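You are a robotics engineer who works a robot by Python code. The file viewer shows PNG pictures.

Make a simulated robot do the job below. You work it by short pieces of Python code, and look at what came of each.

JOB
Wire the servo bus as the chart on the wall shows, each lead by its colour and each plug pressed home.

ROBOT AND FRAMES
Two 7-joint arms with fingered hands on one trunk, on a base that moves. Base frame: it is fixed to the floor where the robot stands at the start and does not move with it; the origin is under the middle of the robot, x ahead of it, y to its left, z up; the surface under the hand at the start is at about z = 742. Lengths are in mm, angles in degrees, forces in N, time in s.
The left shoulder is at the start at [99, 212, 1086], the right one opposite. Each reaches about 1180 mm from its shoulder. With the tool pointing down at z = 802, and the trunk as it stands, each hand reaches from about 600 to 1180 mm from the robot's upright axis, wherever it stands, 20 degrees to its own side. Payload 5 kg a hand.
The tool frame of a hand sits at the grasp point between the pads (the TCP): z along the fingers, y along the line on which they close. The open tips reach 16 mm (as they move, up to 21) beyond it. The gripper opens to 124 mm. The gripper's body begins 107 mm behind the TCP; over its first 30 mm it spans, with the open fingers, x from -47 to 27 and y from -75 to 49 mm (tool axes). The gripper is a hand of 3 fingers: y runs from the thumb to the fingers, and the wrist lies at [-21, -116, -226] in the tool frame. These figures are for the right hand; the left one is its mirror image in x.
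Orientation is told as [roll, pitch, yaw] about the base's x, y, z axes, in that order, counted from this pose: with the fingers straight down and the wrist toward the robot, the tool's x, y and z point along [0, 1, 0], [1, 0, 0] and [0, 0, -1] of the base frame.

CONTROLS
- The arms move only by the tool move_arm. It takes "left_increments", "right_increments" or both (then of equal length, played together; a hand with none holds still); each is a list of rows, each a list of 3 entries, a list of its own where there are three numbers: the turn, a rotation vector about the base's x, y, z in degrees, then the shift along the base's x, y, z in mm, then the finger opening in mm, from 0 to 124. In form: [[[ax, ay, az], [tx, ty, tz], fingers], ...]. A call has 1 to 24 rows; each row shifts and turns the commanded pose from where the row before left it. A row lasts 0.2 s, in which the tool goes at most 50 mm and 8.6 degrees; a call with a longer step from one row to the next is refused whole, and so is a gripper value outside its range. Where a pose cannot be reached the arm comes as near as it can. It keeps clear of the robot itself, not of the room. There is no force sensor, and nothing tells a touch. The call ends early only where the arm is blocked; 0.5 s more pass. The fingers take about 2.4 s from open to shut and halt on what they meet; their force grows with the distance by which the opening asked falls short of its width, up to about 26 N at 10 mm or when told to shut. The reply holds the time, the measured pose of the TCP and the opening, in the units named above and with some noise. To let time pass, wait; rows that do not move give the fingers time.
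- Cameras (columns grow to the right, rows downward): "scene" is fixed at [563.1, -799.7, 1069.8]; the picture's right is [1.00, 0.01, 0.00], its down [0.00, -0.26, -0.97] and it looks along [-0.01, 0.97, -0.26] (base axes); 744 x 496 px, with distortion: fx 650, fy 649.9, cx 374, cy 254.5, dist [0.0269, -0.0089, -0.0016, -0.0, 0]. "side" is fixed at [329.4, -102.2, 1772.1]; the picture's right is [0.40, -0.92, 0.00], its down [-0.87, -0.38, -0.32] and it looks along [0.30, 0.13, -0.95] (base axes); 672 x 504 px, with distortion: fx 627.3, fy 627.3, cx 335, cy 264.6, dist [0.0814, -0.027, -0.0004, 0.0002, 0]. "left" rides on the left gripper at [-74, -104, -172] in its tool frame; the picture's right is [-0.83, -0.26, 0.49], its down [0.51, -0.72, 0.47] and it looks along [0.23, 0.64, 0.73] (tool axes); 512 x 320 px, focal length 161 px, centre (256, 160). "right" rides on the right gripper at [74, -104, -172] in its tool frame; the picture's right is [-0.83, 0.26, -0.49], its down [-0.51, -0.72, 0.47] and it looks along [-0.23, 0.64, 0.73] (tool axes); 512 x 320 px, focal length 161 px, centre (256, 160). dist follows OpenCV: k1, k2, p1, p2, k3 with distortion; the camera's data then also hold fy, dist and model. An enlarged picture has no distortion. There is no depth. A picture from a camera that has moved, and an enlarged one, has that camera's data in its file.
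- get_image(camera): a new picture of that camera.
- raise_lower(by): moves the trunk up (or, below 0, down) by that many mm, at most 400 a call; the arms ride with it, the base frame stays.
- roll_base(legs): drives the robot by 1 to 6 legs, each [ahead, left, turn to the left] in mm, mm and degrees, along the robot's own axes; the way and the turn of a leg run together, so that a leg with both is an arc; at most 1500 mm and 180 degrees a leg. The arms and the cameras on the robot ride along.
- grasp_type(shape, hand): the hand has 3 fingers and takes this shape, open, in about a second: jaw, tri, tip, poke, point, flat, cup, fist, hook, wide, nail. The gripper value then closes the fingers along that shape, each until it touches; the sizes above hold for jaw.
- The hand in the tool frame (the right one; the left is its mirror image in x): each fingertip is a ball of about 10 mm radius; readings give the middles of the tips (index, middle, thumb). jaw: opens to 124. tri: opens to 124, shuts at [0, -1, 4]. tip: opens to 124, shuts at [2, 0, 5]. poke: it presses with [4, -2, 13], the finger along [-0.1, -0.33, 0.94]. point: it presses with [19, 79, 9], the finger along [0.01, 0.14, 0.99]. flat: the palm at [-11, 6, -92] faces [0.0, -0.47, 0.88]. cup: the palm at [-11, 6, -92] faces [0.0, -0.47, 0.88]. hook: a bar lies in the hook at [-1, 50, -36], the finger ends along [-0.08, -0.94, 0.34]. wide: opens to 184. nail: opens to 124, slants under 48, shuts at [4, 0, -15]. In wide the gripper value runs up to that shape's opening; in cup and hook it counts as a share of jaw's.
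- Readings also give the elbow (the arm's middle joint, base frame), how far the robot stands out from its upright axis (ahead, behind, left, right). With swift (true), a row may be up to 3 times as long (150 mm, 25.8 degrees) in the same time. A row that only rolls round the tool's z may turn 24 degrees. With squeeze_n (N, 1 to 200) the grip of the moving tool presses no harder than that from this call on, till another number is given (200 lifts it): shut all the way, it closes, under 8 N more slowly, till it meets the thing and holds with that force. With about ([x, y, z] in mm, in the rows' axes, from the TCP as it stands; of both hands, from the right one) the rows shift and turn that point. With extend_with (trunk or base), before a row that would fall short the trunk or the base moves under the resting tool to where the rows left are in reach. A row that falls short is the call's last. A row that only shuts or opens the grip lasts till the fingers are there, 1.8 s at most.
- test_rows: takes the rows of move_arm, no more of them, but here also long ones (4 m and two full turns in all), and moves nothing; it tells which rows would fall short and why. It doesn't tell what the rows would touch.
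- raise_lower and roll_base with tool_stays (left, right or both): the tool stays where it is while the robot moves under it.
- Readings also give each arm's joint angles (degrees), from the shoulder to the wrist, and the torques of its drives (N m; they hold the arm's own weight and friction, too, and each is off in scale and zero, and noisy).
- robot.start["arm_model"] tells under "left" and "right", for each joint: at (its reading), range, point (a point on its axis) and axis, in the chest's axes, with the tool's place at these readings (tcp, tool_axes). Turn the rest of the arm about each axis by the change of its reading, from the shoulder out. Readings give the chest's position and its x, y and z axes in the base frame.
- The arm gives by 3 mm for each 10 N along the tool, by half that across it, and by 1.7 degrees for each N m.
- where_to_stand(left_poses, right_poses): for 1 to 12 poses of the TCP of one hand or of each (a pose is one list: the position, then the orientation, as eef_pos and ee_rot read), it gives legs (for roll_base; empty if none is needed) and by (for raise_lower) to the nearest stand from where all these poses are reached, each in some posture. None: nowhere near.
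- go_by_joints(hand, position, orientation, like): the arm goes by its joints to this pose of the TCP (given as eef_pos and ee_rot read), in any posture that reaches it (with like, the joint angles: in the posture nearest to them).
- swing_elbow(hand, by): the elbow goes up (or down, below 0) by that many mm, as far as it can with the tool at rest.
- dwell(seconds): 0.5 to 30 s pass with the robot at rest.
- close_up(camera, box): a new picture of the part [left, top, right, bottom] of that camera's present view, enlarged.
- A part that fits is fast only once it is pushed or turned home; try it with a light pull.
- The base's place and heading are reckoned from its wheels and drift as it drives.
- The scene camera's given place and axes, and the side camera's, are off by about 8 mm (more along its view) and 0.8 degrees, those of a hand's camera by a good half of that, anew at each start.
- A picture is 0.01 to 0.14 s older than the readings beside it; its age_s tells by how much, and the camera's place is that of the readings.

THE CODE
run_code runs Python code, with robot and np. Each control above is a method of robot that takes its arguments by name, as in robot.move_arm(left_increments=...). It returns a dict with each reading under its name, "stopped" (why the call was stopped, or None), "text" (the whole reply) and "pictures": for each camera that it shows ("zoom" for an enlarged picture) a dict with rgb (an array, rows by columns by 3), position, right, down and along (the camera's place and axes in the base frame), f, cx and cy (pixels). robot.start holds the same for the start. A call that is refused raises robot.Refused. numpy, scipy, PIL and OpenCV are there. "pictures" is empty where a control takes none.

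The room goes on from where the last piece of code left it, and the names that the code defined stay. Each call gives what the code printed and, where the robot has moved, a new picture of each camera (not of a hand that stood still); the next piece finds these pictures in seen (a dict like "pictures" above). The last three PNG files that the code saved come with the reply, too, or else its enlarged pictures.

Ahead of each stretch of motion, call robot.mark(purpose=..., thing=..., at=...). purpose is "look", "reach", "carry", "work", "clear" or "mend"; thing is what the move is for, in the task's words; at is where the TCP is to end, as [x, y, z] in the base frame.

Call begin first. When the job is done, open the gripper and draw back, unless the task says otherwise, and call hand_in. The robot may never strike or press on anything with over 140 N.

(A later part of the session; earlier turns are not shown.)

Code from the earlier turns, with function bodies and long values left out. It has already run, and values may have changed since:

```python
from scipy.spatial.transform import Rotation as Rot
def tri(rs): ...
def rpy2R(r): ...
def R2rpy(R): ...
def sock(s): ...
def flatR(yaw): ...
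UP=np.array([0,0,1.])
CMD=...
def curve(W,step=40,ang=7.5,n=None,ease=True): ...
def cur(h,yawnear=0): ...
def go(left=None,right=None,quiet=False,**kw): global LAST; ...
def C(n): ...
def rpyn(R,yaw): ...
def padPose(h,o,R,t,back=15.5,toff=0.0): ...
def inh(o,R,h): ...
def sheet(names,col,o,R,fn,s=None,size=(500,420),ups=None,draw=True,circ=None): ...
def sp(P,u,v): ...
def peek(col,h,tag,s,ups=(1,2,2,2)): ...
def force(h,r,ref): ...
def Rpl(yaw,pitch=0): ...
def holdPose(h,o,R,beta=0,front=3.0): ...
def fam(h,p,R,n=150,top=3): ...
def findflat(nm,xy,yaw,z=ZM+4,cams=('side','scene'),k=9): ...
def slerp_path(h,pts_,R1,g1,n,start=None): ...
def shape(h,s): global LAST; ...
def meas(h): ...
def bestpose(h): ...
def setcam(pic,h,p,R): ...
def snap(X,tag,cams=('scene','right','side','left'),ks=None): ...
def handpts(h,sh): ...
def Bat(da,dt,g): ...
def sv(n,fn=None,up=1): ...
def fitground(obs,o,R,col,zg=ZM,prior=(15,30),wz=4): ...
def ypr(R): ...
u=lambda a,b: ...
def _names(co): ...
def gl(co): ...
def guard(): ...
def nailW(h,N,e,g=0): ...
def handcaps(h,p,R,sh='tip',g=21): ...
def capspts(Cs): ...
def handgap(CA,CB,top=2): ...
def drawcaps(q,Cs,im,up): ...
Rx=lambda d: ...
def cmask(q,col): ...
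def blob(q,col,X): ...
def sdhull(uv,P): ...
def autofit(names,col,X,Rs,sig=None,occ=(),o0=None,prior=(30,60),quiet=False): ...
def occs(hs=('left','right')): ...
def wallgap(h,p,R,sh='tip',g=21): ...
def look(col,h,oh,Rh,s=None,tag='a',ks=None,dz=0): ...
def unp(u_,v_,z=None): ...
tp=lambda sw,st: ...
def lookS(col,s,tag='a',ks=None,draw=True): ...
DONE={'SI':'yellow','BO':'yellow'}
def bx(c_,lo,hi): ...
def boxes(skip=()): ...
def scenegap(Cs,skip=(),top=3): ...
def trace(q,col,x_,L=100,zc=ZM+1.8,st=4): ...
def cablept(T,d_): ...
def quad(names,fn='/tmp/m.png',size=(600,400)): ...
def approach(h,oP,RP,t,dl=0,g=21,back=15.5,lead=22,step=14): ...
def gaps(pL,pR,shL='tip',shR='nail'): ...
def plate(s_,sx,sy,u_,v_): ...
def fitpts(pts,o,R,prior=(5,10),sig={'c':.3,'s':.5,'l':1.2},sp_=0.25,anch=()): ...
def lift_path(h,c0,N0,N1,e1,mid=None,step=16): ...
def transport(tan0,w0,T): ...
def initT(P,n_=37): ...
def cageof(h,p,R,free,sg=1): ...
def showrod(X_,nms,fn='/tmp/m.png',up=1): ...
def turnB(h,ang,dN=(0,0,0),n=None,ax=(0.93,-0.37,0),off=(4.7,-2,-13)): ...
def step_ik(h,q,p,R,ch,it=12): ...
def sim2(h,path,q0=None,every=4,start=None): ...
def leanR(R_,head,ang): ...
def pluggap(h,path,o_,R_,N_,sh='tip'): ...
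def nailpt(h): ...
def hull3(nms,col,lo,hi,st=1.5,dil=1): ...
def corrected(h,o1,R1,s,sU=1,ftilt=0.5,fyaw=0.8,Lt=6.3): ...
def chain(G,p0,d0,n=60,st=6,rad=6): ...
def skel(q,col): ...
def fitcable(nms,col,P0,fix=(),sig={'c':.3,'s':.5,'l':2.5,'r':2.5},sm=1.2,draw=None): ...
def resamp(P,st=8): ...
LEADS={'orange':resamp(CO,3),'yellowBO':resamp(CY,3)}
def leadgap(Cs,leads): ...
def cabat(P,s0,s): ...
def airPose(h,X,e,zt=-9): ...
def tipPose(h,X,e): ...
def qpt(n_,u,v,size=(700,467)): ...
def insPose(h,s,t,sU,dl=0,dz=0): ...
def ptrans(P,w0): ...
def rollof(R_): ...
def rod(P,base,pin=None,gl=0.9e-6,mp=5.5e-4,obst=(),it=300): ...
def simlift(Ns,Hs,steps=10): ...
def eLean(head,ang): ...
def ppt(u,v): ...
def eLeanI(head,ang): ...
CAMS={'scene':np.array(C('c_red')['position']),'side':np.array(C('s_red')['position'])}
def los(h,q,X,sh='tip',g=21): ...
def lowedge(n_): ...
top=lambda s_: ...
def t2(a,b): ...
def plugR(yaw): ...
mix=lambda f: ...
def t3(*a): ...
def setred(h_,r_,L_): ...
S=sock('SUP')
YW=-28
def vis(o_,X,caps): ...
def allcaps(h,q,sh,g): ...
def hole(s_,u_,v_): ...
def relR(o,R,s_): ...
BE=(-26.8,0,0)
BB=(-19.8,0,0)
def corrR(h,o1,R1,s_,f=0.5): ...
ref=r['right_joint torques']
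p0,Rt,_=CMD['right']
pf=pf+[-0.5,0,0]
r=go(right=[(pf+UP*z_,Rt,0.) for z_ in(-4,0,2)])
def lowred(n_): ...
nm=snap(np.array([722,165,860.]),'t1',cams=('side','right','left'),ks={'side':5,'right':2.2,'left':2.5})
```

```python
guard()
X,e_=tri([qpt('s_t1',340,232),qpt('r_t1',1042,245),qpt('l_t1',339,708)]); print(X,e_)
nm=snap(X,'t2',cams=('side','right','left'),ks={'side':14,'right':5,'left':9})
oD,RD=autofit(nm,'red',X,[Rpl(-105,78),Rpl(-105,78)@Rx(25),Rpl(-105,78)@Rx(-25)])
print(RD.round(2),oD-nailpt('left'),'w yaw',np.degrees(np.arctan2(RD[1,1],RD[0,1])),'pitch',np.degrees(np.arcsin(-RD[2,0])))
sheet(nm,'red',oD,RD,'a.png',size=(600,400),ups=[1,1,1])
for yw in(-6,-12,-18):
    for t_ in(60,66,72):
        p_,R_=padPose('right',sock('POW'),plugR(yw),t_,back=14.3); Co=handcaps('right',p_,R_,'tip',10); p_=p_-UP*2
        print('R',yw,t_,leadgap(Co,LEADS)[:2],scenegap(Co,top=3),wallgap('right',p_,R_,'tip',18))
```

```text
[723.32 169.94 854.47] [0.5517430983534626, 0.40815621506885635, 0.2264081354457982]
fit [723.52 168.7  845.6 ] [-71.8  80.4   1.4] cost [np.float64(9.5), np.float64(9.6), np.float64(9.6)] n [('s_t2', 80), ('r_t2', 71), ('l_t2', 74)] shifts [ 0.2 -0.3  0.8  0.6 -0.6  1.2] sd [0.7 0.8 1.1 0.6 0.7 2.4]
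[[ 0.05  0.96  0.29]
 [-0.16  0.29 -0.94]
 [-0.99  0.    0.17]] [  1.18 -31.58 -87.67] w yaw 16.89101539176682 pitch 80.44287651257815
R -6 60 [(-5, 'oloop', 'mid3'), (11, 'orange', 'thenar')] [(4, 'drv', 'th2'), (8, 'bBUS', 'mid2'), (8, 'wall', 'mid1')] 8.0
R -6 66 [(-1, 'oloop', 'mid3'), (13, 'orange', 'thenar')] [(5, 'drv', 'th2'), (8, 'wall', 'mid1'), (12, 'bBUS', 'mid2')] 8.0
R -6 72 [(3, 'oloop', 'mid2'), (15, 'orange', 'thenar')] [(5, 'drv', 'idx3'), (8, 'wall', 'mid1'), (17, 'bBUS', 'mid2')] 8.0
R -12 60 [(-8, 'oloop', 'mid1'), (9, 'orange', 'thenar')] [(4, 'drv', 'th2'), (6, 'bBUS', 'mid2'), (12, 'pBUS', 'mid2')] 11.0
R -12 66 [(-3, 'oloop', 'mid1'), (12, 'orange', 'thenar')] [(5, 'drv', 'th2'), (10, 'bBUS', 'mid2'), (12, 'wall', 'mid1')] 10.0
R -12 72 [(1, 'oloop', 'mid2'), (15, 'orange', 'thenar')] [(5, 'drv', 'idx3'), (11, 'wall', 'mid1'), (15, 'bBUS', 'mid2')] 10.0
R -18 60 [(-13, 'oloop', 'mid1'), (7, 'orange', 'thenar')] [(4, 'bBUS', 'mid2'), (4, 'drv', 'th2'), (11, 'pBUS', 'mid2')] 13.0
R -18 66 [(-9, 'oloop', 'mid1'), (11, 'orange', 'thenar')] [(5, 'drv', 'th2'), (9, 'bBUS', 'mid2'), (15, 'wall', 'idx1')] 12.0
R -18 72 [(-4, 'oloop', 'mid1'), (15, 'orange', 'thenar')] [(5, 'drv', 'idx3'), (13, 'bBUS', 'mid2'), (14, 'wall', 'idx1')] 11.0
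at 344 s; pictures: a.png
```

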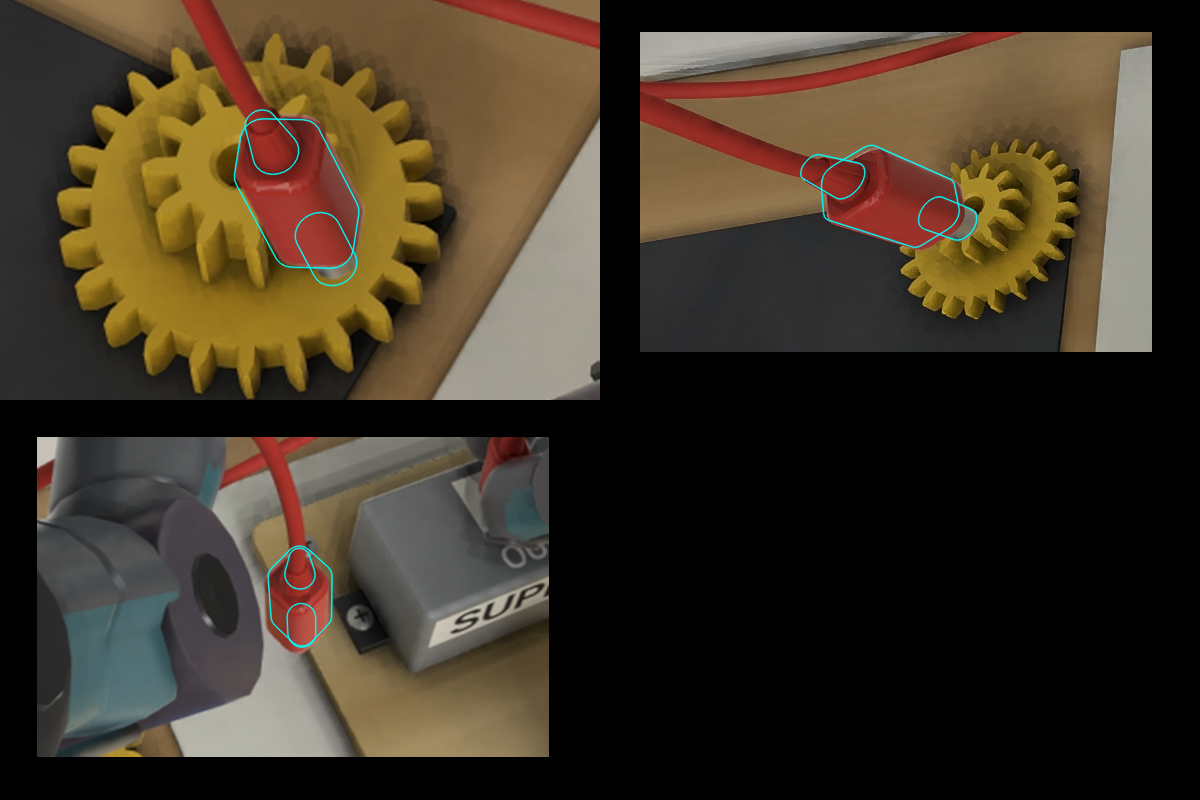

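```python
guard()
cL=cur('left',0); Rt=CMD['right'][1]
for N,head,lean in(((722,62,975),-120,50),((715,62,978),-120,58),((715,62,978),-112,58)):
    N=np.array(N,float); eL=eLeanI(head,lean); oE=N+flatR(head+105)@np.array([1,-32,-86.]); RE=Rpl(head+33,80)
    pA,RA=padPose('right',oE,RE,68,back=14.3); pre=pA+RE[:,2]*42-RA[:,2]*5
    c0=np.r_[pf,rpyn(Rt,0),22]
    pR=curve([c0,[*(pf-Rt[:,2]*42),*c0[3:6],22],[*(pre+[0,5,-15]),*(c0[3:6]*.3+rpyn(RA,0)*.7),23],[*pre,*rpyn(RA,0),23]],step=22,ang=6)
    pL=curve([cL,nailW('left',(720,165,962),cL[3:6]*.6+eL*.4),nailW('left',N,eL)],n=len(pR))
    print(N,head,lean,'A',pA.round(0),R2rpy(RA).round(0),'n',len(pR),gaps(pL,pR,'nail','tip'),handgap(handcaps('left',*pL[-1][:2],'nail',10),handcaps('right',pA,RA,'tip',21)))
    print('  wall',[wallgap('right',p,R,'tip',22) for p,R,g in pR],wallgap('right',pA,RA),wallgap('left',*pL[-1][:2],'nail',10),[leadgap(handcaps('right',p,R,'tip',22),LEADS)[0][0] for p,R,g in pR])
    qL=sim2('left',pL,every=99); qR=sim2('right',pR,every=99); cR_=allcaps('right',qR,'tip',23); cL_=allcaps('left',qL,'nail',5)
    print('  vis scene',vis(CAMS['scene'],oE,cR_),'side',vis(CAMS['side'],oE+UP*10,cR_),vis(CAMS['side'],oE+UP*10,cL_))
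    out=[]
    for (pl,Rl,_),(pr,Rr,_) in zip(pL,pR):
        r2=pl+Rl@np.array([-4.1,-1.5,-8])+[-4,-32,-80]; Pc,rc,I=capspts(handcaps('right',pr,Rr,'tip',22)); out.append(round((np.linalg.norm(Pc-r2,axis=1)-rc).min()-8))
    print('  plug gap',out)
```

```text
[722.  62. 975.] -120 50 A [715.  32. 907.] [12.  0.  3.] n 11 [113, 118, 124, 122, 118, 114, 108, 92, 72, 52, 42] [(2, 'idx2', 'idx1'), (4, 'idx3', 'idx1')]
  wall [np.float64(19.0), np.float64(23.0), np.float64(28.0), np.float64(32.0), np.float64(36.0), np.float64(40.0), np.float64(42.0), np.float64(44.0), np.float64(43.0), np.float64(42.0), np.float64(41.0)] 46.0 23.0 [37, 43, 46, 51, 57, 62, 62, 65, 71, 76, 78]
0 [723. 193. 932.] [ 65.  57. -38. 107.  81. -51.  29.] elb [ 266.  598. 1025.] (176, 162) 0.0
10 [723.  61. 969.] [ 71.  43. -40. 100.  95. -57.  21.] elb [343. 519. 982.] (137, 95) 0.0
left worst (table, wall) [137  95] miss 0.0 joint step 3
0 [758.  69. 805.] [100.  30. -99. 106.  21. -67. 135.] elb [ 483. -420. 1093.] (124, 179) 0.0
10 [717. -11. 920.] [ 120.   40. -105.  115.   48.  -60.   91.] elb [ 464. -492. 1238.] (276, 165) 0.0
right worst (table, wall) [124 165] miss 0.0 joint step 6
  vis scene 10 side 1 54
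  plug gap [73, 72, 70, 68, 66, 63, 59, 54, 46, 34, 29]
[715.  62. 978.] -120 58 A [708.  32. 910.] [12.  0.  3.] n 11 [114, 122, 129, 127, 124, 120, 113, 95, 75, 53, 43] [(2, 'idx2', 'idx1'), (5, 'idx3', 'idx1')]
  wall [np.float64(18.0), np.float64(23.0), np.float64(28.0), np.float64(33.0), np.float64(39.0), np.float64(44.0), np.float64(48.0), np.float64(51.0), np.float64(50.0), np.float64(49.0), np.float64(48.0)] 53.0 27.0 [37, 44, 46, 50, 56, 60, 62, 65, 71, 77, 79]
0 [724. 194. 931.] [ 65.  57. -38. 107.  81. -50.  29.] elb [ 265.  598. 1024.] (175, 162) 0.0
10 [716.  60. 972.] [ 68.  42. -38.  99. 102. -55.  20.] elb [331. 516. 966.] (125, 95) 0.0
left worst (table, wall) [125  95] miss 0.0 joint step 4
0 [758.  69. 806.] [100.  30. -99. 106.  21. -67. 135.] elb [ 483. -420. 1093.] (124, 179) 0.0
10 [710. -11. 923.] [ 120.   40. -105.  116.   48.  -60.   92.] elb [ 462. -494. 1239.] (279, 172) 0.0
right worst (table, wall) [124 172] miss 0.0 joint step 6
  vis scene 10 side 3 54
  plug gap [74, 73, 73, 74, 72, 68, 64, 58, 48, 35, 29]
[715.  62. 978.] -112 58 A [712.  31. 910.] [12.  0. 11.] n 12 [114, 121, 128, 128, 126, 122, 117, 106, 89, 71, 52, 43] [(2, 'idx2', 'idx1'), (5, 'idx3', 'idx1')]
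  wall [np.float64(19.0), np.float64(23.0), np.float64(27.0), np.float64(31.0), np.float64(34.0), np.float64(36.0), np.float64(38.0), np.float64(39.0), np.float64(39.0), np.float64(38.0), np.float64(37.0), np.float64(36.0)] 47.0 37.0 [36, 43, 46, 52, 59, 64, 65, 66, 70, 75, 79, 81]
0 [724. 194. 931.] [ 65.  57. -38. 108.  81. -50.  30.] elb [ 264.  599. 1024.] (175, 164) 0.0
11 [716.  60. 972.] [ 65.  45. -38. 104.  93. -48.  30.] elb [312. 532. 967.] (126, 127) 0.0
left worst (table, wall) [126 127] miss 0.0 joint step 3
0 [758.  69. 805.] [100.  30. -99. 106.  21. -67. 135.] elb [ 483. -420. 1093.] (124, 179) 0.0
11 [721. -11. 923.] [ 122.   40. -107.  113.   52.  -52.   82.] elb [ 459. -497. 1249.] (279, 149) 0.0
right worst (table, wall) [124 149] miss 0.0 joint step 7
  vis scene 7 side -2 51
  plug gap [73, 73, 73, 74, 74, 70, 66, 61, 55, 47, 36, 32]
at 344 s; pictures: none, as the robot has not moved
```

```python
guard()
N=np.array([715,62,980.]); head=-108; eL=eLeanI(head,56); oE=N+[-4,-33,-86]; RE=Rpl(-98,80)
pA,RA=padPose('right',oE,RE,64,back=14.3); pre=pA+RE[:,2]*42-RA[:,2]*5
robot.mark(purpose='clear',thing='red lead plug in SUPPLY OUT',at=[float(v) for v in pre])
pm=pf-UP*1
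go(right=[(pf-UP*3,Rt,0.),(pf-UP*5,Rt,0.),(pm,Rt,11.),(pm,Rt,21.),(pm,Rt,21.)],quiet=True)
c0=cur('right',0)
pR=curve([c0,[*(pm-Rt[:,2]*42),*c0[3:6],21],[*(pre+[2,5,-15]),*(c0[3:6]*.3+rpyn(RA,0)*.7),22],[*pre,*rpyn(RA,0),22]],step=22,ang=6)
pL=curve([cL,nailW('left',(720,165,962),cL[3:6]*.6+eL*.4),nailW('left',N,eL)],n=len(pR))
g_=gaps(pL,pR,'nail','tip'); print(g_)
if min(g_)>25:
    robot.mark(purpose='reach',thing='red lead second plug',at=[float(v) for v in pA])
    r=go(left=pL,right=pR)
    nm=snap(oE+UP*10,'t3',ks={'scene':6,'side':7,'right':3.5,'left':4}); quad(nm,'b.png',size=(700,467))
```

```text
[111, 114, 118, 119, 114, 109, 103, 94, 73, 63]
left t 348.4 [717.   61.5 975.5] [-56.4, -2.6, -14.4] err [0.61 0.93 1.08] [-0.45 -0.37  0.43] w 0.0 [[-5.8, 6.7, -14.4], [12.4, -2.9, -69.0], [-2.2, -8.9, -17.2]]
   q [64.3, 45.9, -37.5, 107.8, 85.6, -46.0, 37.8] elbow [300.9, 541.3, 971.8] tq [30.67, 11.53, 18.0, 5.16, 0.51, 1.21, -0.76]
right t 348.4 [704.6 -12.6 924. ] [16.0, 0.1, -8.0] err [-1.01  0.35 -0.38] [ 0.01  0.1  -0.  ] w 20.2 [[2.5, 21.0, 4.3], [-12.4, -4.4, -57.5], [0.1, -22.2, 5.1]]
   q [116.8, 40.7, -101.6, 118.8, 43.8, -67.1, 103.8] elbow [462.1, -496.9, 1215.2] tq [35.18, 0.59, 16.59, 2.11, -1.07, 0.07, 0.18]
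at 349 s; pictures: scene, right, left, side, b.png
```

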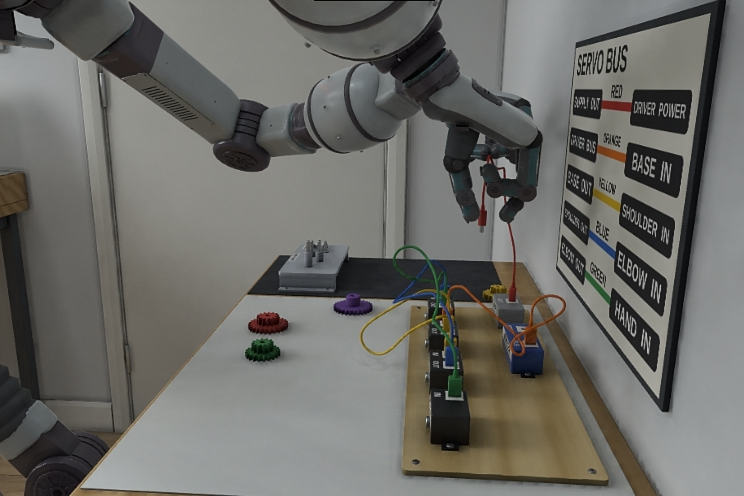

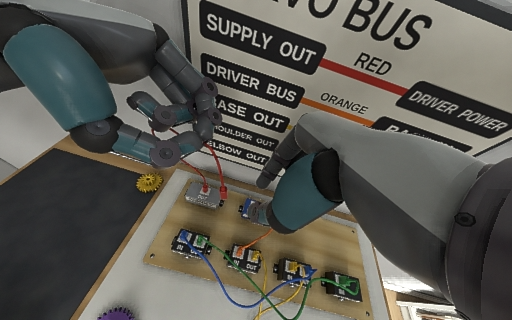

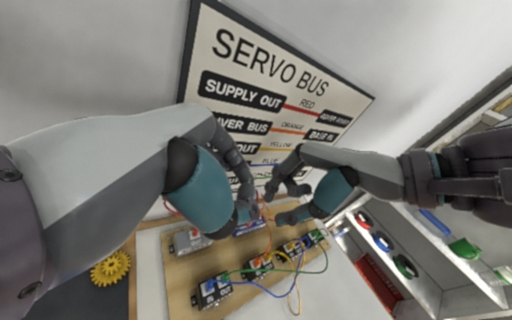

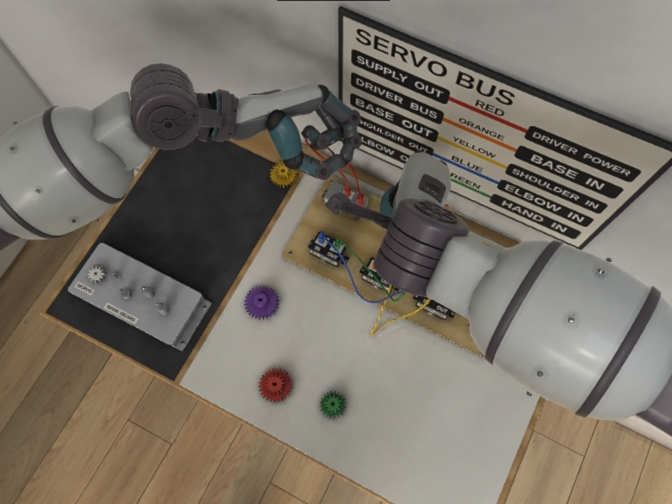

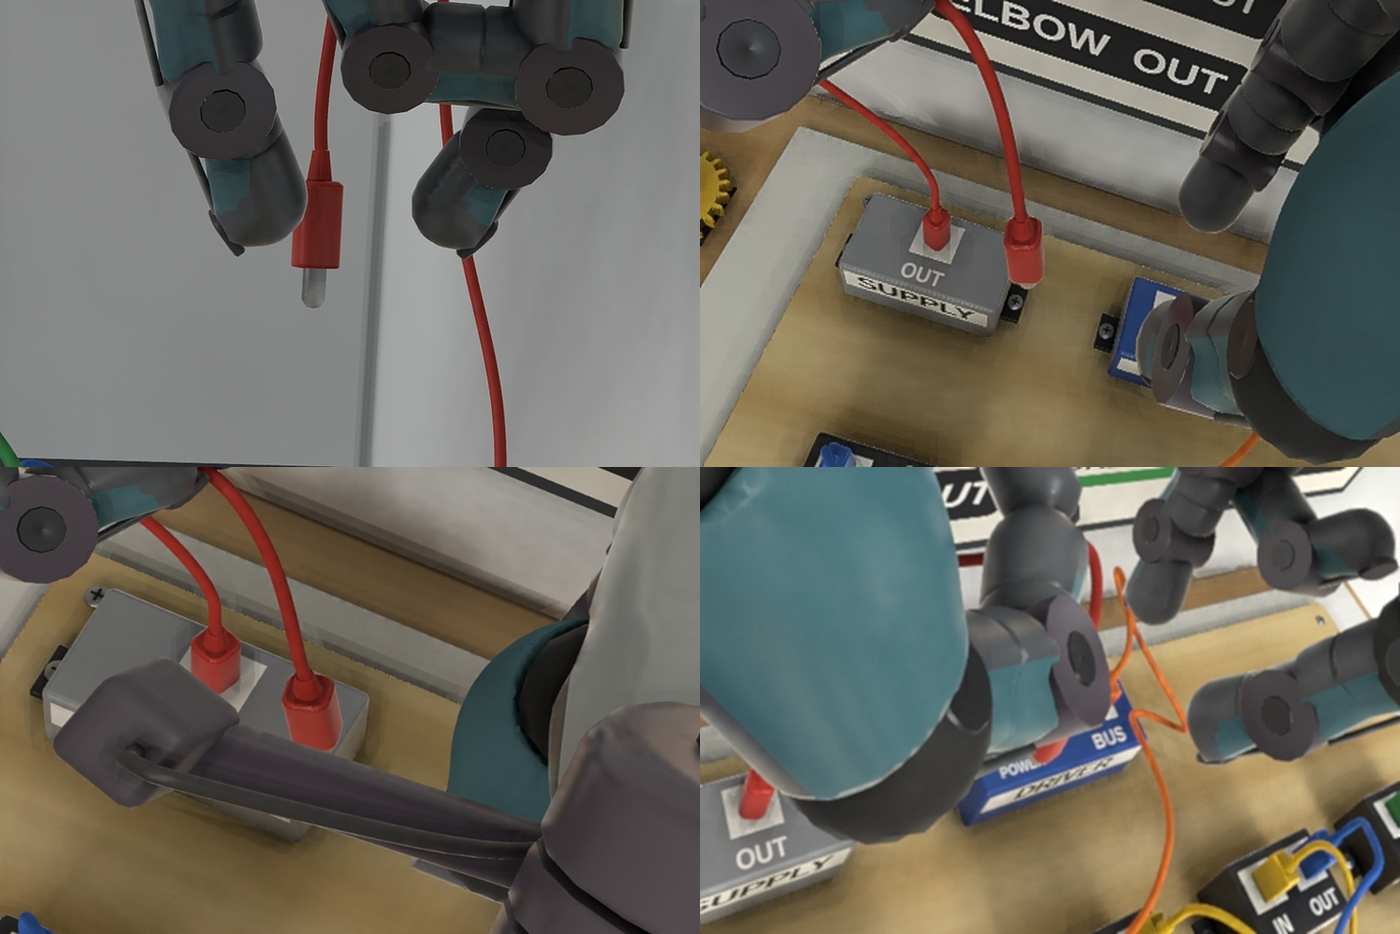

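```python
guard()
X,e_=tri([qpt('c_t3',317,226),qpt('r_t3',1024,252),qpt('s_t3',312,712)]); print(X,e_)
nm=snap(X,'t4',cams=('scene','side','right'),ks={'scene':13,'side':16,'right':7})
oD,RD=autofit(nm,'red',X,[Rpl(-100,80),Rpl(-100,80)@Rx(25),Rpl(-100,80)@Rx(-25)],occ=occs(('right',)))
print(RD.round(2),oD-nailpt('left'),'w yaw',np.degrees(np.arctan2(RD[1,1],RD[0,1])),'pitch',np.degrees(np.arcsin(-RD[2,0])))
sheet(nm,'red',oD,RD,'a.png',size=(600,480),ups=[1,1,2])
CL=handcaps('left',*bestpose('left'),'nail',6)
for dl in(-10,0,10):
    for t_ in(60,64,68):
        pA,RA=padPose('right',oD,RD@Rx(dl),t_,back=14.3); print(dl,t_,R2rpy(RA).round(0),handgap(CL,handcaps('right',pA,RA,'tip',20)),handgap(CL,handcaps('right',pA,RA,'tip',8),1))
```

```text
[704.14  35.15 904.69] [0.32213236943256635, 0.8075464615105283, 0.496216367305785]
fit [704.3   34.16 895.34] [-104.7   82.1  -26.5] cost [np.float64(35.4), np.float64(35.4), np.float64(35.6)] n [('c_t4', 74), ('s_t4', 54), ('r_t4', 81)] shifts [ 0.  -0.   0.1  0.  -0.2  0.9] sd [0.4 0.6 0.5 0.7 0.7 2.1]
[[-0.03  0.98  0.21]
 [-0.13  0.2  -0.97]
 [-0.99 -0.06  0.12]] [-11.47 -31.07 -86.89] w yaw 11.533155867929182 pitch 82.10442827997153
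-10 60 [24.  5. 21.] [(9, 'idx2', 'idx1'), (12, 'idx3', 'idx1')] [(9, 'idx2', 'idx1')]
-10 64 [20.  5. 21.] [(4, 'idx2', 'idx1'), (7, 'idx3', 'idx1')] [(4, 'idx2', 'idx1')]
-10 68 [16.  5. 21.] [(-1, 'idx2', 'idx1'), (1, 'idx3', 'idx1')] [(-1, 'idx2', 'idx1')]
0 60 [23.  4. 12.] [(16, 'idx2', 'idx1'), (19, 'idx3', 'idx1')] [(16, 'idx2', 'idx1')]
0 64 [19.  4. 12.] [(11, 'idx2', 'idx1'), (13, 'idx3', 'idx1')] [(11, 'idx2', 'idx1')]
0 68 [15.  4. 12.] [(6, 'idx2', 'idx1'), (8, 'idx3', 'idx1')] [(6, 'idx2', 'idx1')]
10 60 [22.  2.  2.] [(23, 'idx2', 'idx1'), (25, 'idx3', 'idx1')] [(22, 'idx2', 'idx1')]
10 64 [18.  2.  2.] [(18, 'idx2', 'idx1'), (20, 'idx3', 'idx1')] [(18, 'idx2', 'idx1')]
10 68 [14.  2.  2.] [(13, 'idx2', 'idx1'), (15, 'idx3', 'idx1')] [(12, 'idx2', 'idx1')]
at 349 s; pictures: a.png
```

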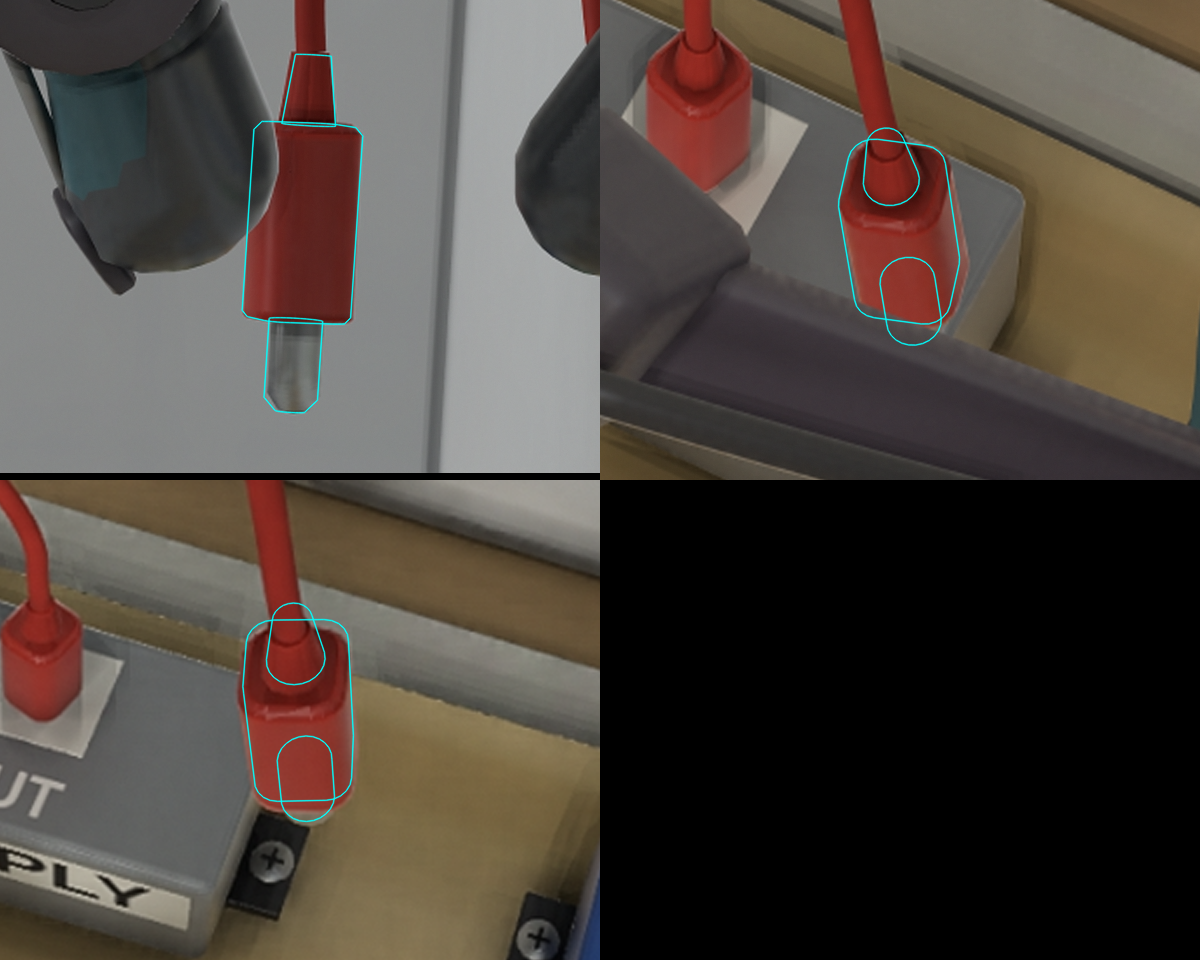

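```python
guard()
pA,RA=padPose('right',oD,RD@Rx(8),66,back=14.3); c0=cur('right',0); eA=rpyn(RA,0)
path=curve([c0,[*(pA+(RD@Rx(8))[:,2]*18),*(eA*.85+c0[3:6]*.15),21],[*pA,*eA,21]],step=14,ang=6)
print(eA,gaps([CMD['left']],path,'nail','tip')); sim2('right',path,every=20)
robot.mark(purpose='reach',thing='red lead second plug',at=[float(v) for v in pA])
r=go(right=path)
nm=snap(oD+UP*8,'t5',cams=('scene','side','right'),ks={'scene':11,'side':14,'right':6})
sheet(nm,'red',oD,RD,'a.png',size=(600,480),ups=[1,1,2],circ=('right',))
pm,Rm=bestpose('right'); print('pinch point in tool',((oD-RD[:,0]*14.3-pm)@Rm).round(1))
```

```text
[16.51  2.49  3.59] [55, 42, 29, 17, 12]
0 [706.  -6. 922.] [ 117.   41. -102.  118.   45.  -65.  101.] elb [ 460. -496. 1218.] (274, 184) 0.0
4 [706.  34. 914.] [ 117.   37. -102.  114.   50.  -59.   93.] elb [ 477. -472. 1217.] (269, 168) 0.0
right worst (table, wall) [269 167] miss 0.0 joint step 4
right t 350.3 [705.2  34.4 914.6] [16.3, 2.7, 3.4] err [-0.41  0.37  0.93] [-0.22  0.19 -0.18] w 20.2 [[2.5, 21.0, 4.3], [-12.4, -4.4, -57.5], [0.1, -22.2, 5.1]]
   q [117.6, 36.8, -102.5, 114.1, 50.0, -58.9, 93.4] elbow [477.7, -472.0, 1219.9] tq [36.71, 1.05, 17.47, 2.3, -1.01, 0.23, 0.18]
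pinch point in tool [0.6 0.9 5.2]
at 350 s; pictures: scene, right, side, a.png
```

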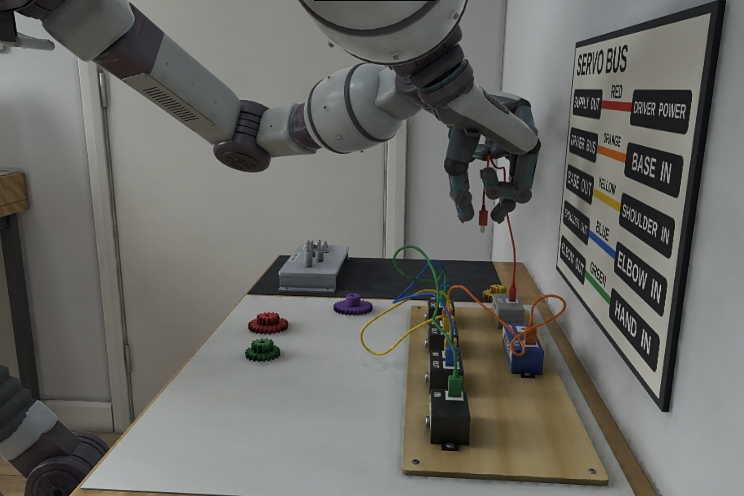

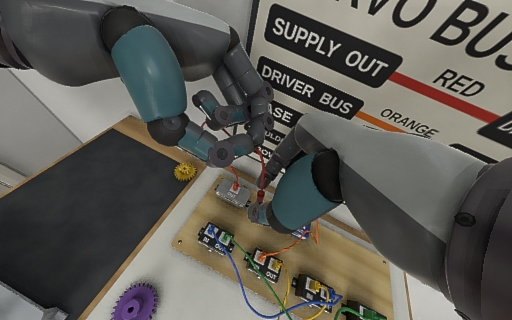

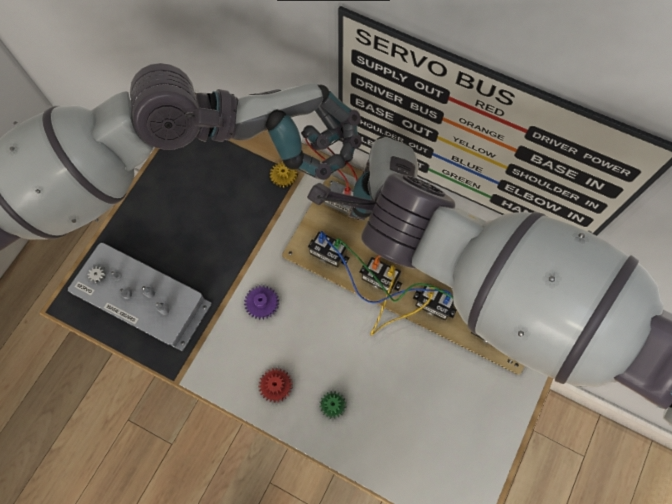

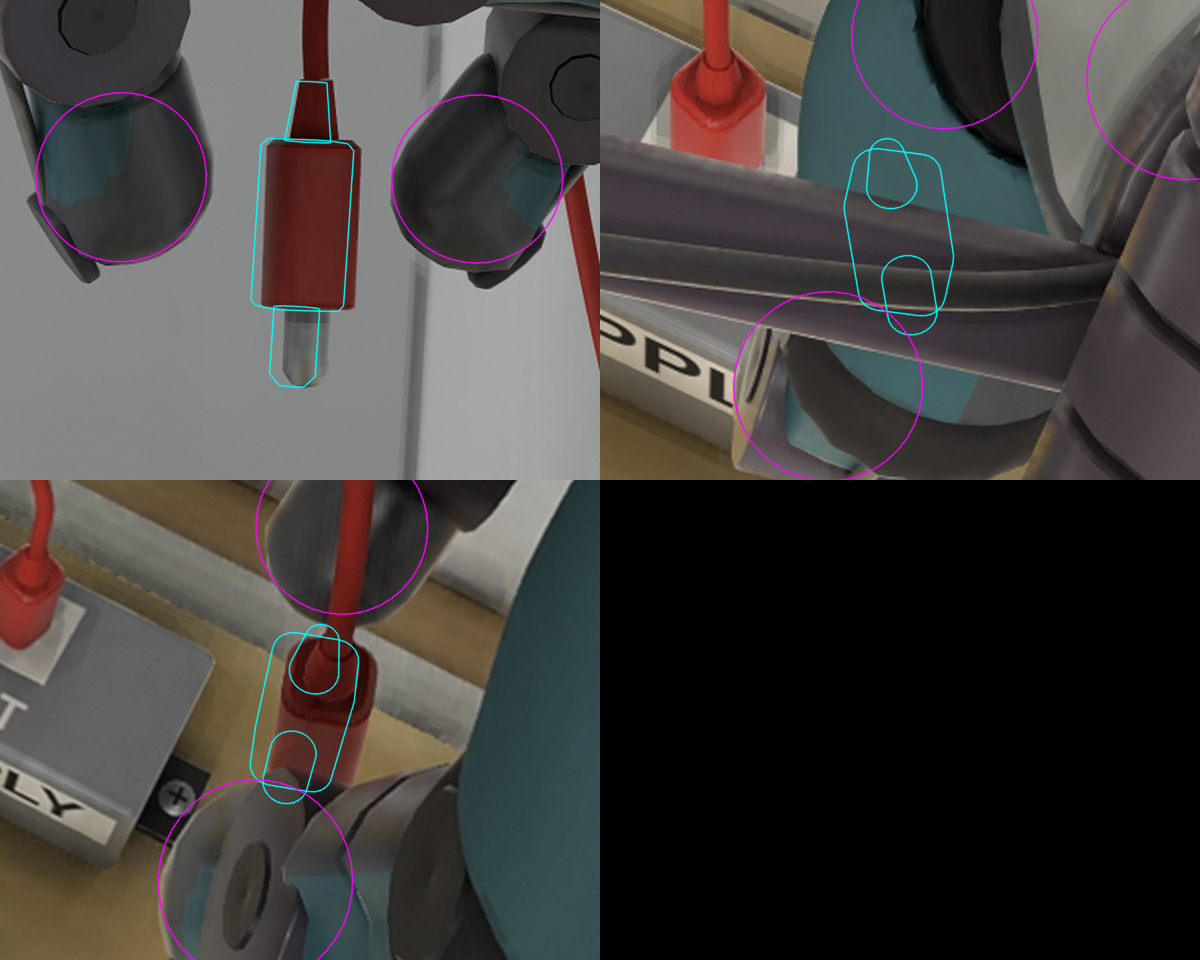

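```python
guard()
pts=[sp((9.3,0,0),305,386),sp(BE,316,80),sp(BE,339,640),sp(BB,331,676)]
o2,R2=autofit([nm[0],nm[2]],'red',oD+UP*10,[RD],occ=occs(('right',)),o0=oD,prior=(4,4),sig={'r':0.5},pts=pts[:2])
sheet([nm[0],nm[2]],'red',o2,R2,'a.png',size=(600,480),ups=[1,2],circ=('right',))
print('pinch point in tool',((o2-R2[:,0]*14.3-pm)@Rm).round(1),(R2[:,0]@Rm).round(2),(R2[:,1]@Rm).round(2))
```

```text
fit [705.2   31.36 895.79] [-94.6  79.4  -7.8] cost [np.float64(9.9)] n [('c_t5', 80), ('r_t5', 56)] shifts [ 0.2 -0.1 -0.1  0.4] sd [0.5 0.6 0.5 1.  0.7 2.1]
pinch point in tool [-1.3  1.4  4.3] [-0.45  0.02  0.89] [ 0.    1.   -0.02]
at 350 s; pictures: a.png
```

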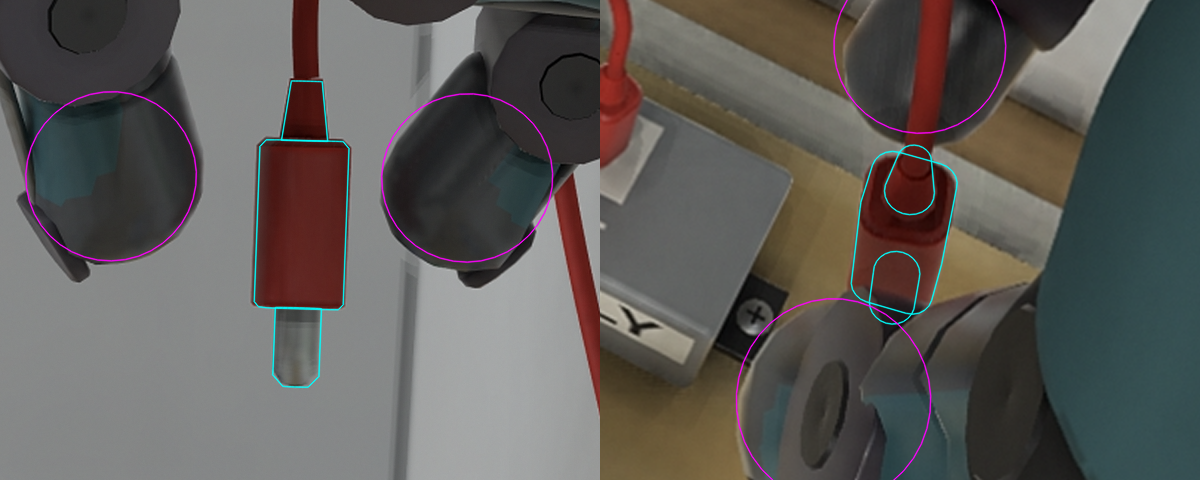

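```python
guard()
p_,R_,g_=CMD['right']; mid=np.array([0.8,-0.5,4.6]); c_=p_+R_@(mid+[-2.0,1.2,-0.2])
Rn=R_@Rot.from_rotvec(np.radians([0,-2.5,0])).as_matrix(); print(R2rpy(Rn),(R2[:,0]@Rn).round(2)); pn=c_-Rn@mid
print(handgap(CL,handcaps('right',pn,Rn,'tip',20)))
assert (R2[:,0]@Rn)[2]>(R2[:,0]@R_)[2]
robot.mark(purpose='reach',thing='red lead second plug',at=[float(v) for v in pn])
r=go(right=[(pn,Rn,21.),(pn,Rn,21.),(pn,Rn,10.),(pn,Rn,0.),(pn,Rn,0.)],squeeze_n=15)
nm=snap(o2+UP*8,'t6',cams=('scene','right'),ks={'scene':11,'right':6})
sheet(nm,'red',o2,R2,'a.png',size=(600,480),ups=[1,2],circ=('right',))
```

```text
[14.01  2.49  3.59] [-0.41  0.02  0.91]
[(13, 'idx2', 'idx1'), (15, 'idx3', 'idx1')]
right t 352.6 [705.7  31.7 913.9] [14.2, 2.7, 3.6] err [-1.2  -0.62  0.58] [0.18 0.22 0.  ] w 12.2 [[3.3, 13.2, 4.0], [-13.6, -3.9, -67.0], [0.3, -10.4, 1.7]]
   q [118.3, 36.1, -102.9, 113.7, 50.7, -60.3, 92.2] elbow [481.8, -463.7, 1225.5] tq [37.23, 0.37, 17.04, 2.37, -0.91, 0.26, 0.09]
at 353 s; pictures: scene, right, side, a.png
```

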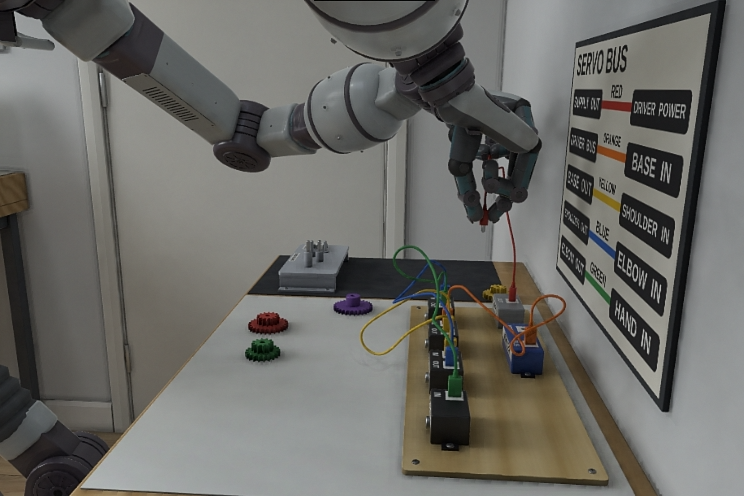

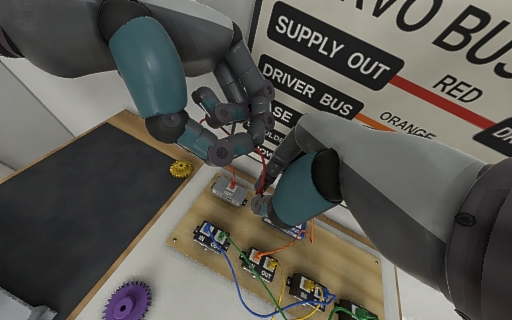

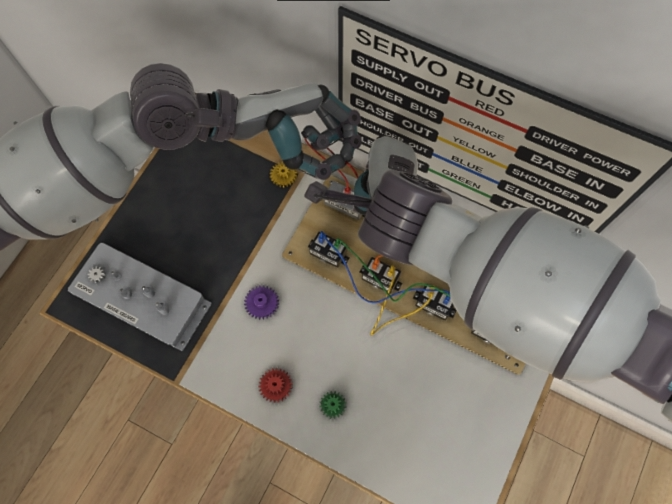

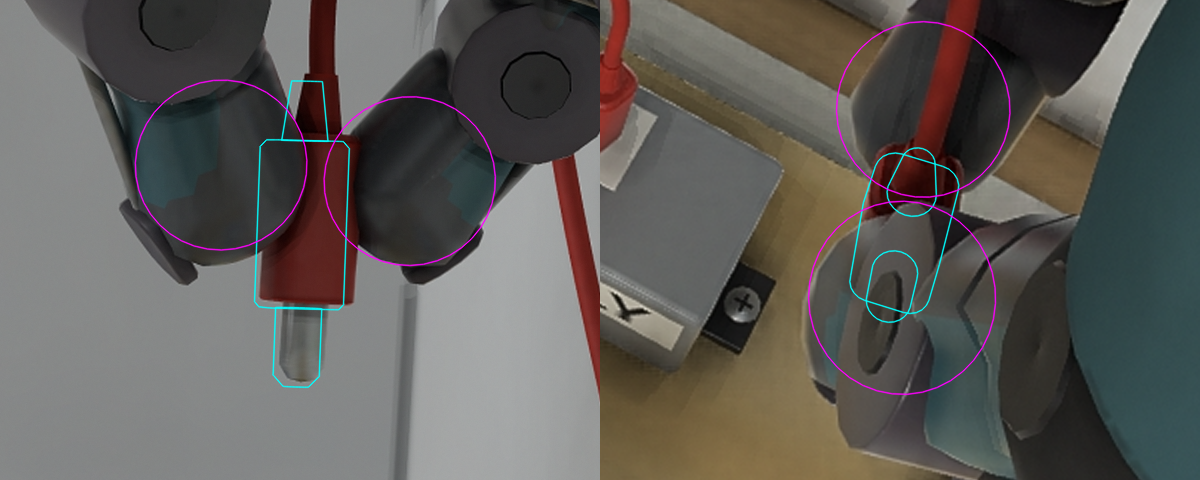

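```python
guard()
pts=[sp((9.3,0,0),301,379),sp((0,0,0),307,302),sp(BE,321,75),sp(BB,319,135),sp(BE,925,143)]
o3,R3=fitpts(pts,o2,R2,prior=(2,3),sig={'c':.3,'s':.5,'l':.6}); pm,Rm=bestpose('right'); oh=(o3-pm)@Rm; Rh=Rm.T@R3; print(o3,oh,Rh[:,0],np.degrees(np.arctan2(Rh[2,0],-Rh[0,0])))
S=sock('POW'); 
def poseAt(face,yaw):
    R0_=rpy2R([24,0,yaw]); dR=Rot.from_rotvec(np.cross(R0_@Rh[:,0],-UP)).as_matrix(); Rt_=dR@R0_; return face-Rt_@oh,Rt_
for yw in(-6,-10,-14):
    p_,R_=poseAt(S,yw); Co=handcaps('right',p_,R_,'tip',10); print(yw,R2rpy(R_),leadgap(Co,LEADS)[:2],scenegap(Co,top=3),wallgap('right',p_,R_,'tip',18))
pS,RS_=poseAt(S+UP*25,-10); eS=rpyn(RS_,0); cR=cur('right',0)
pR=curve([cR,[*(pS+[-14,22,52]),*(eS*.8+cR[3:6]*.2),0],[*(pS+[-1,6,20]),*eS,0],[*pS,*eS,0]],step=18); qR=sim2('right',pR,every=30)
print([(wallgap('right',p,R,'tip',10),leadgap(handcaps('right',p,R,'tip',10),LEADS)[0][0]) for p,R,g in pR])
p_,R_=poseAt(S+UP*11,-10); qR2=sim2('right',[(p_,R_,0)],q0=qR); cR_=allcaps('right',qR2,'tip',8); Xt=S+UP*2
print('scene',vis(CAMS['scene'],Xt,cR_),'side',vis(CAMS['side'],Xt,cR_))
cL=cur('left',0); RL=CMD['left'][1]
for dp,e in(((0,75,35),cL[3:6]),((-10,90,10),(-50,-3,-14)),((0,100,-10),(-45,-3,-10)),((-10,110,-30),(-50,-3,-14)),((0,110,0),(-35,-3,-14)),((-20,120,-40),(-55,-3,-25))):
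    pe=cL[:3]+dp; Re=rpy2R(e); cam=pe+Re@np.array([-74,-104,-172.]); Pc,rc,I=capspts(handcaps('left',pe,Re,'nail',16)); d=(Xt-cam)@Re
    dcam=d/np.linalg.norm(d); a_=np.array([[-0.83,-0.26,0.49],[0.51,-0.72,0.47],[0.23,0.64,0.73]])@dcam
    print(dp,e,'cam',cam.round(0),'px',(np.array([256,160])+161*a_[:2]/a_[2]).round(0),'own',vis(cam,Xt,(Pc,rc,I)),'right',vis(cam,Xt,cR_),round(np.linalg.norm(d)))
```

```text
res mm [ 0.   0.1 -0.  -0.   0.1  0.  -0.1 -0.1 -0.   0. ] shifts [-0.   0.   0.1 -0.2] sd [0.4 1.2 0.4 2.5 0.9 3. ]
[706.24  31.58 896.5 ] [-3.94  1.53 16.79] [-0.41 -0.01  0.91] 65.65465515124615
-6 [24.35 -0.48 -6.  ] [(-2, 'oloop', 'mid3'), (10, 'orange', 'thenar')] [(3, 'drv', 'th2'), (10, 'bBUS', 'mid2'), (10, 'wall', 'mid1')] 10.0
-10 [ 24.35  -0.48 -10.  ] [(-4, 'oloop', 'mid1'), (9, 'orange', 'thenar')] [(3, 'drv', 'th2'), (9, 'bBUS', 'mid2'), (13, 'wall', 'mid1')] 12.0
-14 [ 24.35  -0.48 -14.  ] [(-8, 'oloop', 'mid1'), (8, 'orange', 'thenar')] [(3, 'drv', 'th2'), (8, 'bBUS', 'mid2'), (14, 'pBUS', 'mid2')] 13.0
0 [711.  25. 909.] [ 117.   37. -103.  114.   49.  -60.   94.] elb [ 477. -472. 1218.] (265, 166) 0.0
8 [750. -35. 820.] [ 106.   43. -102.  110.   31.  -53.  109.] elb [ 439. -511. 1145.] (155, 152) 0.0
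right worst (table, wall) [155 152] miss 0.0 joint step 3
[(np.float64(49.0), 78), (np.float64(43.0), 74), (np.float64(37.0), 65), (np.float64(31.0), 57), (np.float64(25.0), 51), (np.float64(19.0), 37), (np.float64(15.0), 23), (np.float64(13.0), 8), (np.float64(13.0), 2)]
0 [750. -35. 806.] [ 105.   42. -102.  109.   30.  -52.  109.] elb [ 439. -508. 1137.] (141, 152) 0.0
right worst (table, wall) [141 152] miss 0.0 joint step 1
scene 14 side -5
(0, 75, 35) [-56.06  -2.12 -14.85] cam [ 636.  262. 1163.] px [261. 219.] own -6 right 7 496
(-10, 90, 10) (-50, -3, -14) cam [ 617.  260. 1146.] px [277. 208.] own 13 right 6 487
(0, 100, -10) (-45, -3, -10) cam [ 617.  248. 1133.] px [295. 206.] own 30 right 6 470
(-10, 110, -30) (-50, -3, -14) cam [ 617.  280. 1106.] px [287. 198.] own 28 right 8 471
(0, 110, 0) (-35, -3, -14) cam [ 616.  235. 1152.] px [307. 195.] own 43 right 5 478
(-20, 120, -40) (-55, -3, -25) cam [ 636.  317. 1088.] px [271. 186.] own 18 right 10 480
at 353 s; pictures: none, as the robot has not moved
```

```python
guard()
pl,RL,_=CMD['left']; pe=pl-RL[:,2]*48
robot.mark(purpose='clear',thing='red lead',at=[float(v) for v in pe])
path=[(pl-RL[:,2]*0.5,RL,11.),(pl-RL[:,2]*2,RL,15.),(pl-RL[:,2]*10,RL,15.),(pl-RL[:,2]*25,RL,15.),(pl-RL[:,2]*40,RL,15.),(pe,RL,15.)]
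print([handgap(handcaps('left',p,R,'nail',g),handcaps('right',*CMD['right'][:2],'tip',10),1)[0][0] for p,R,g in path])
r=go(left=path)
nm=snap(np.array([730,60,920.]),'t7',ks={'scene':3.5,'side':4,'right':2,'left':2}); quad(nm,'b.png',size=(700,467))
```

```text
[11, 12, 19, 32, 46, 53]
left t 354.7 [ 724.6  100.5 1000.9] [-56.5, -2.6, -14.4] err [-1.03  1.19 -0.31] [-0.55 -0.35  0.43] w 14.0 [[-4.9, 17.6, -13.4], [12.9, -5.9, -56.8], [-2.2, -17.7, -16.5]]
   q [65.7, 48.8, -35.3, 106.6, 91.3, -48.1, 34.9] elbow [300.9, 559.0, 989.7] tq [31.79, 12.39, 18.39, 4.49, 0.69, 1.03, -0.73]
at 355 s; pictures: scene, left, side, b.png
```

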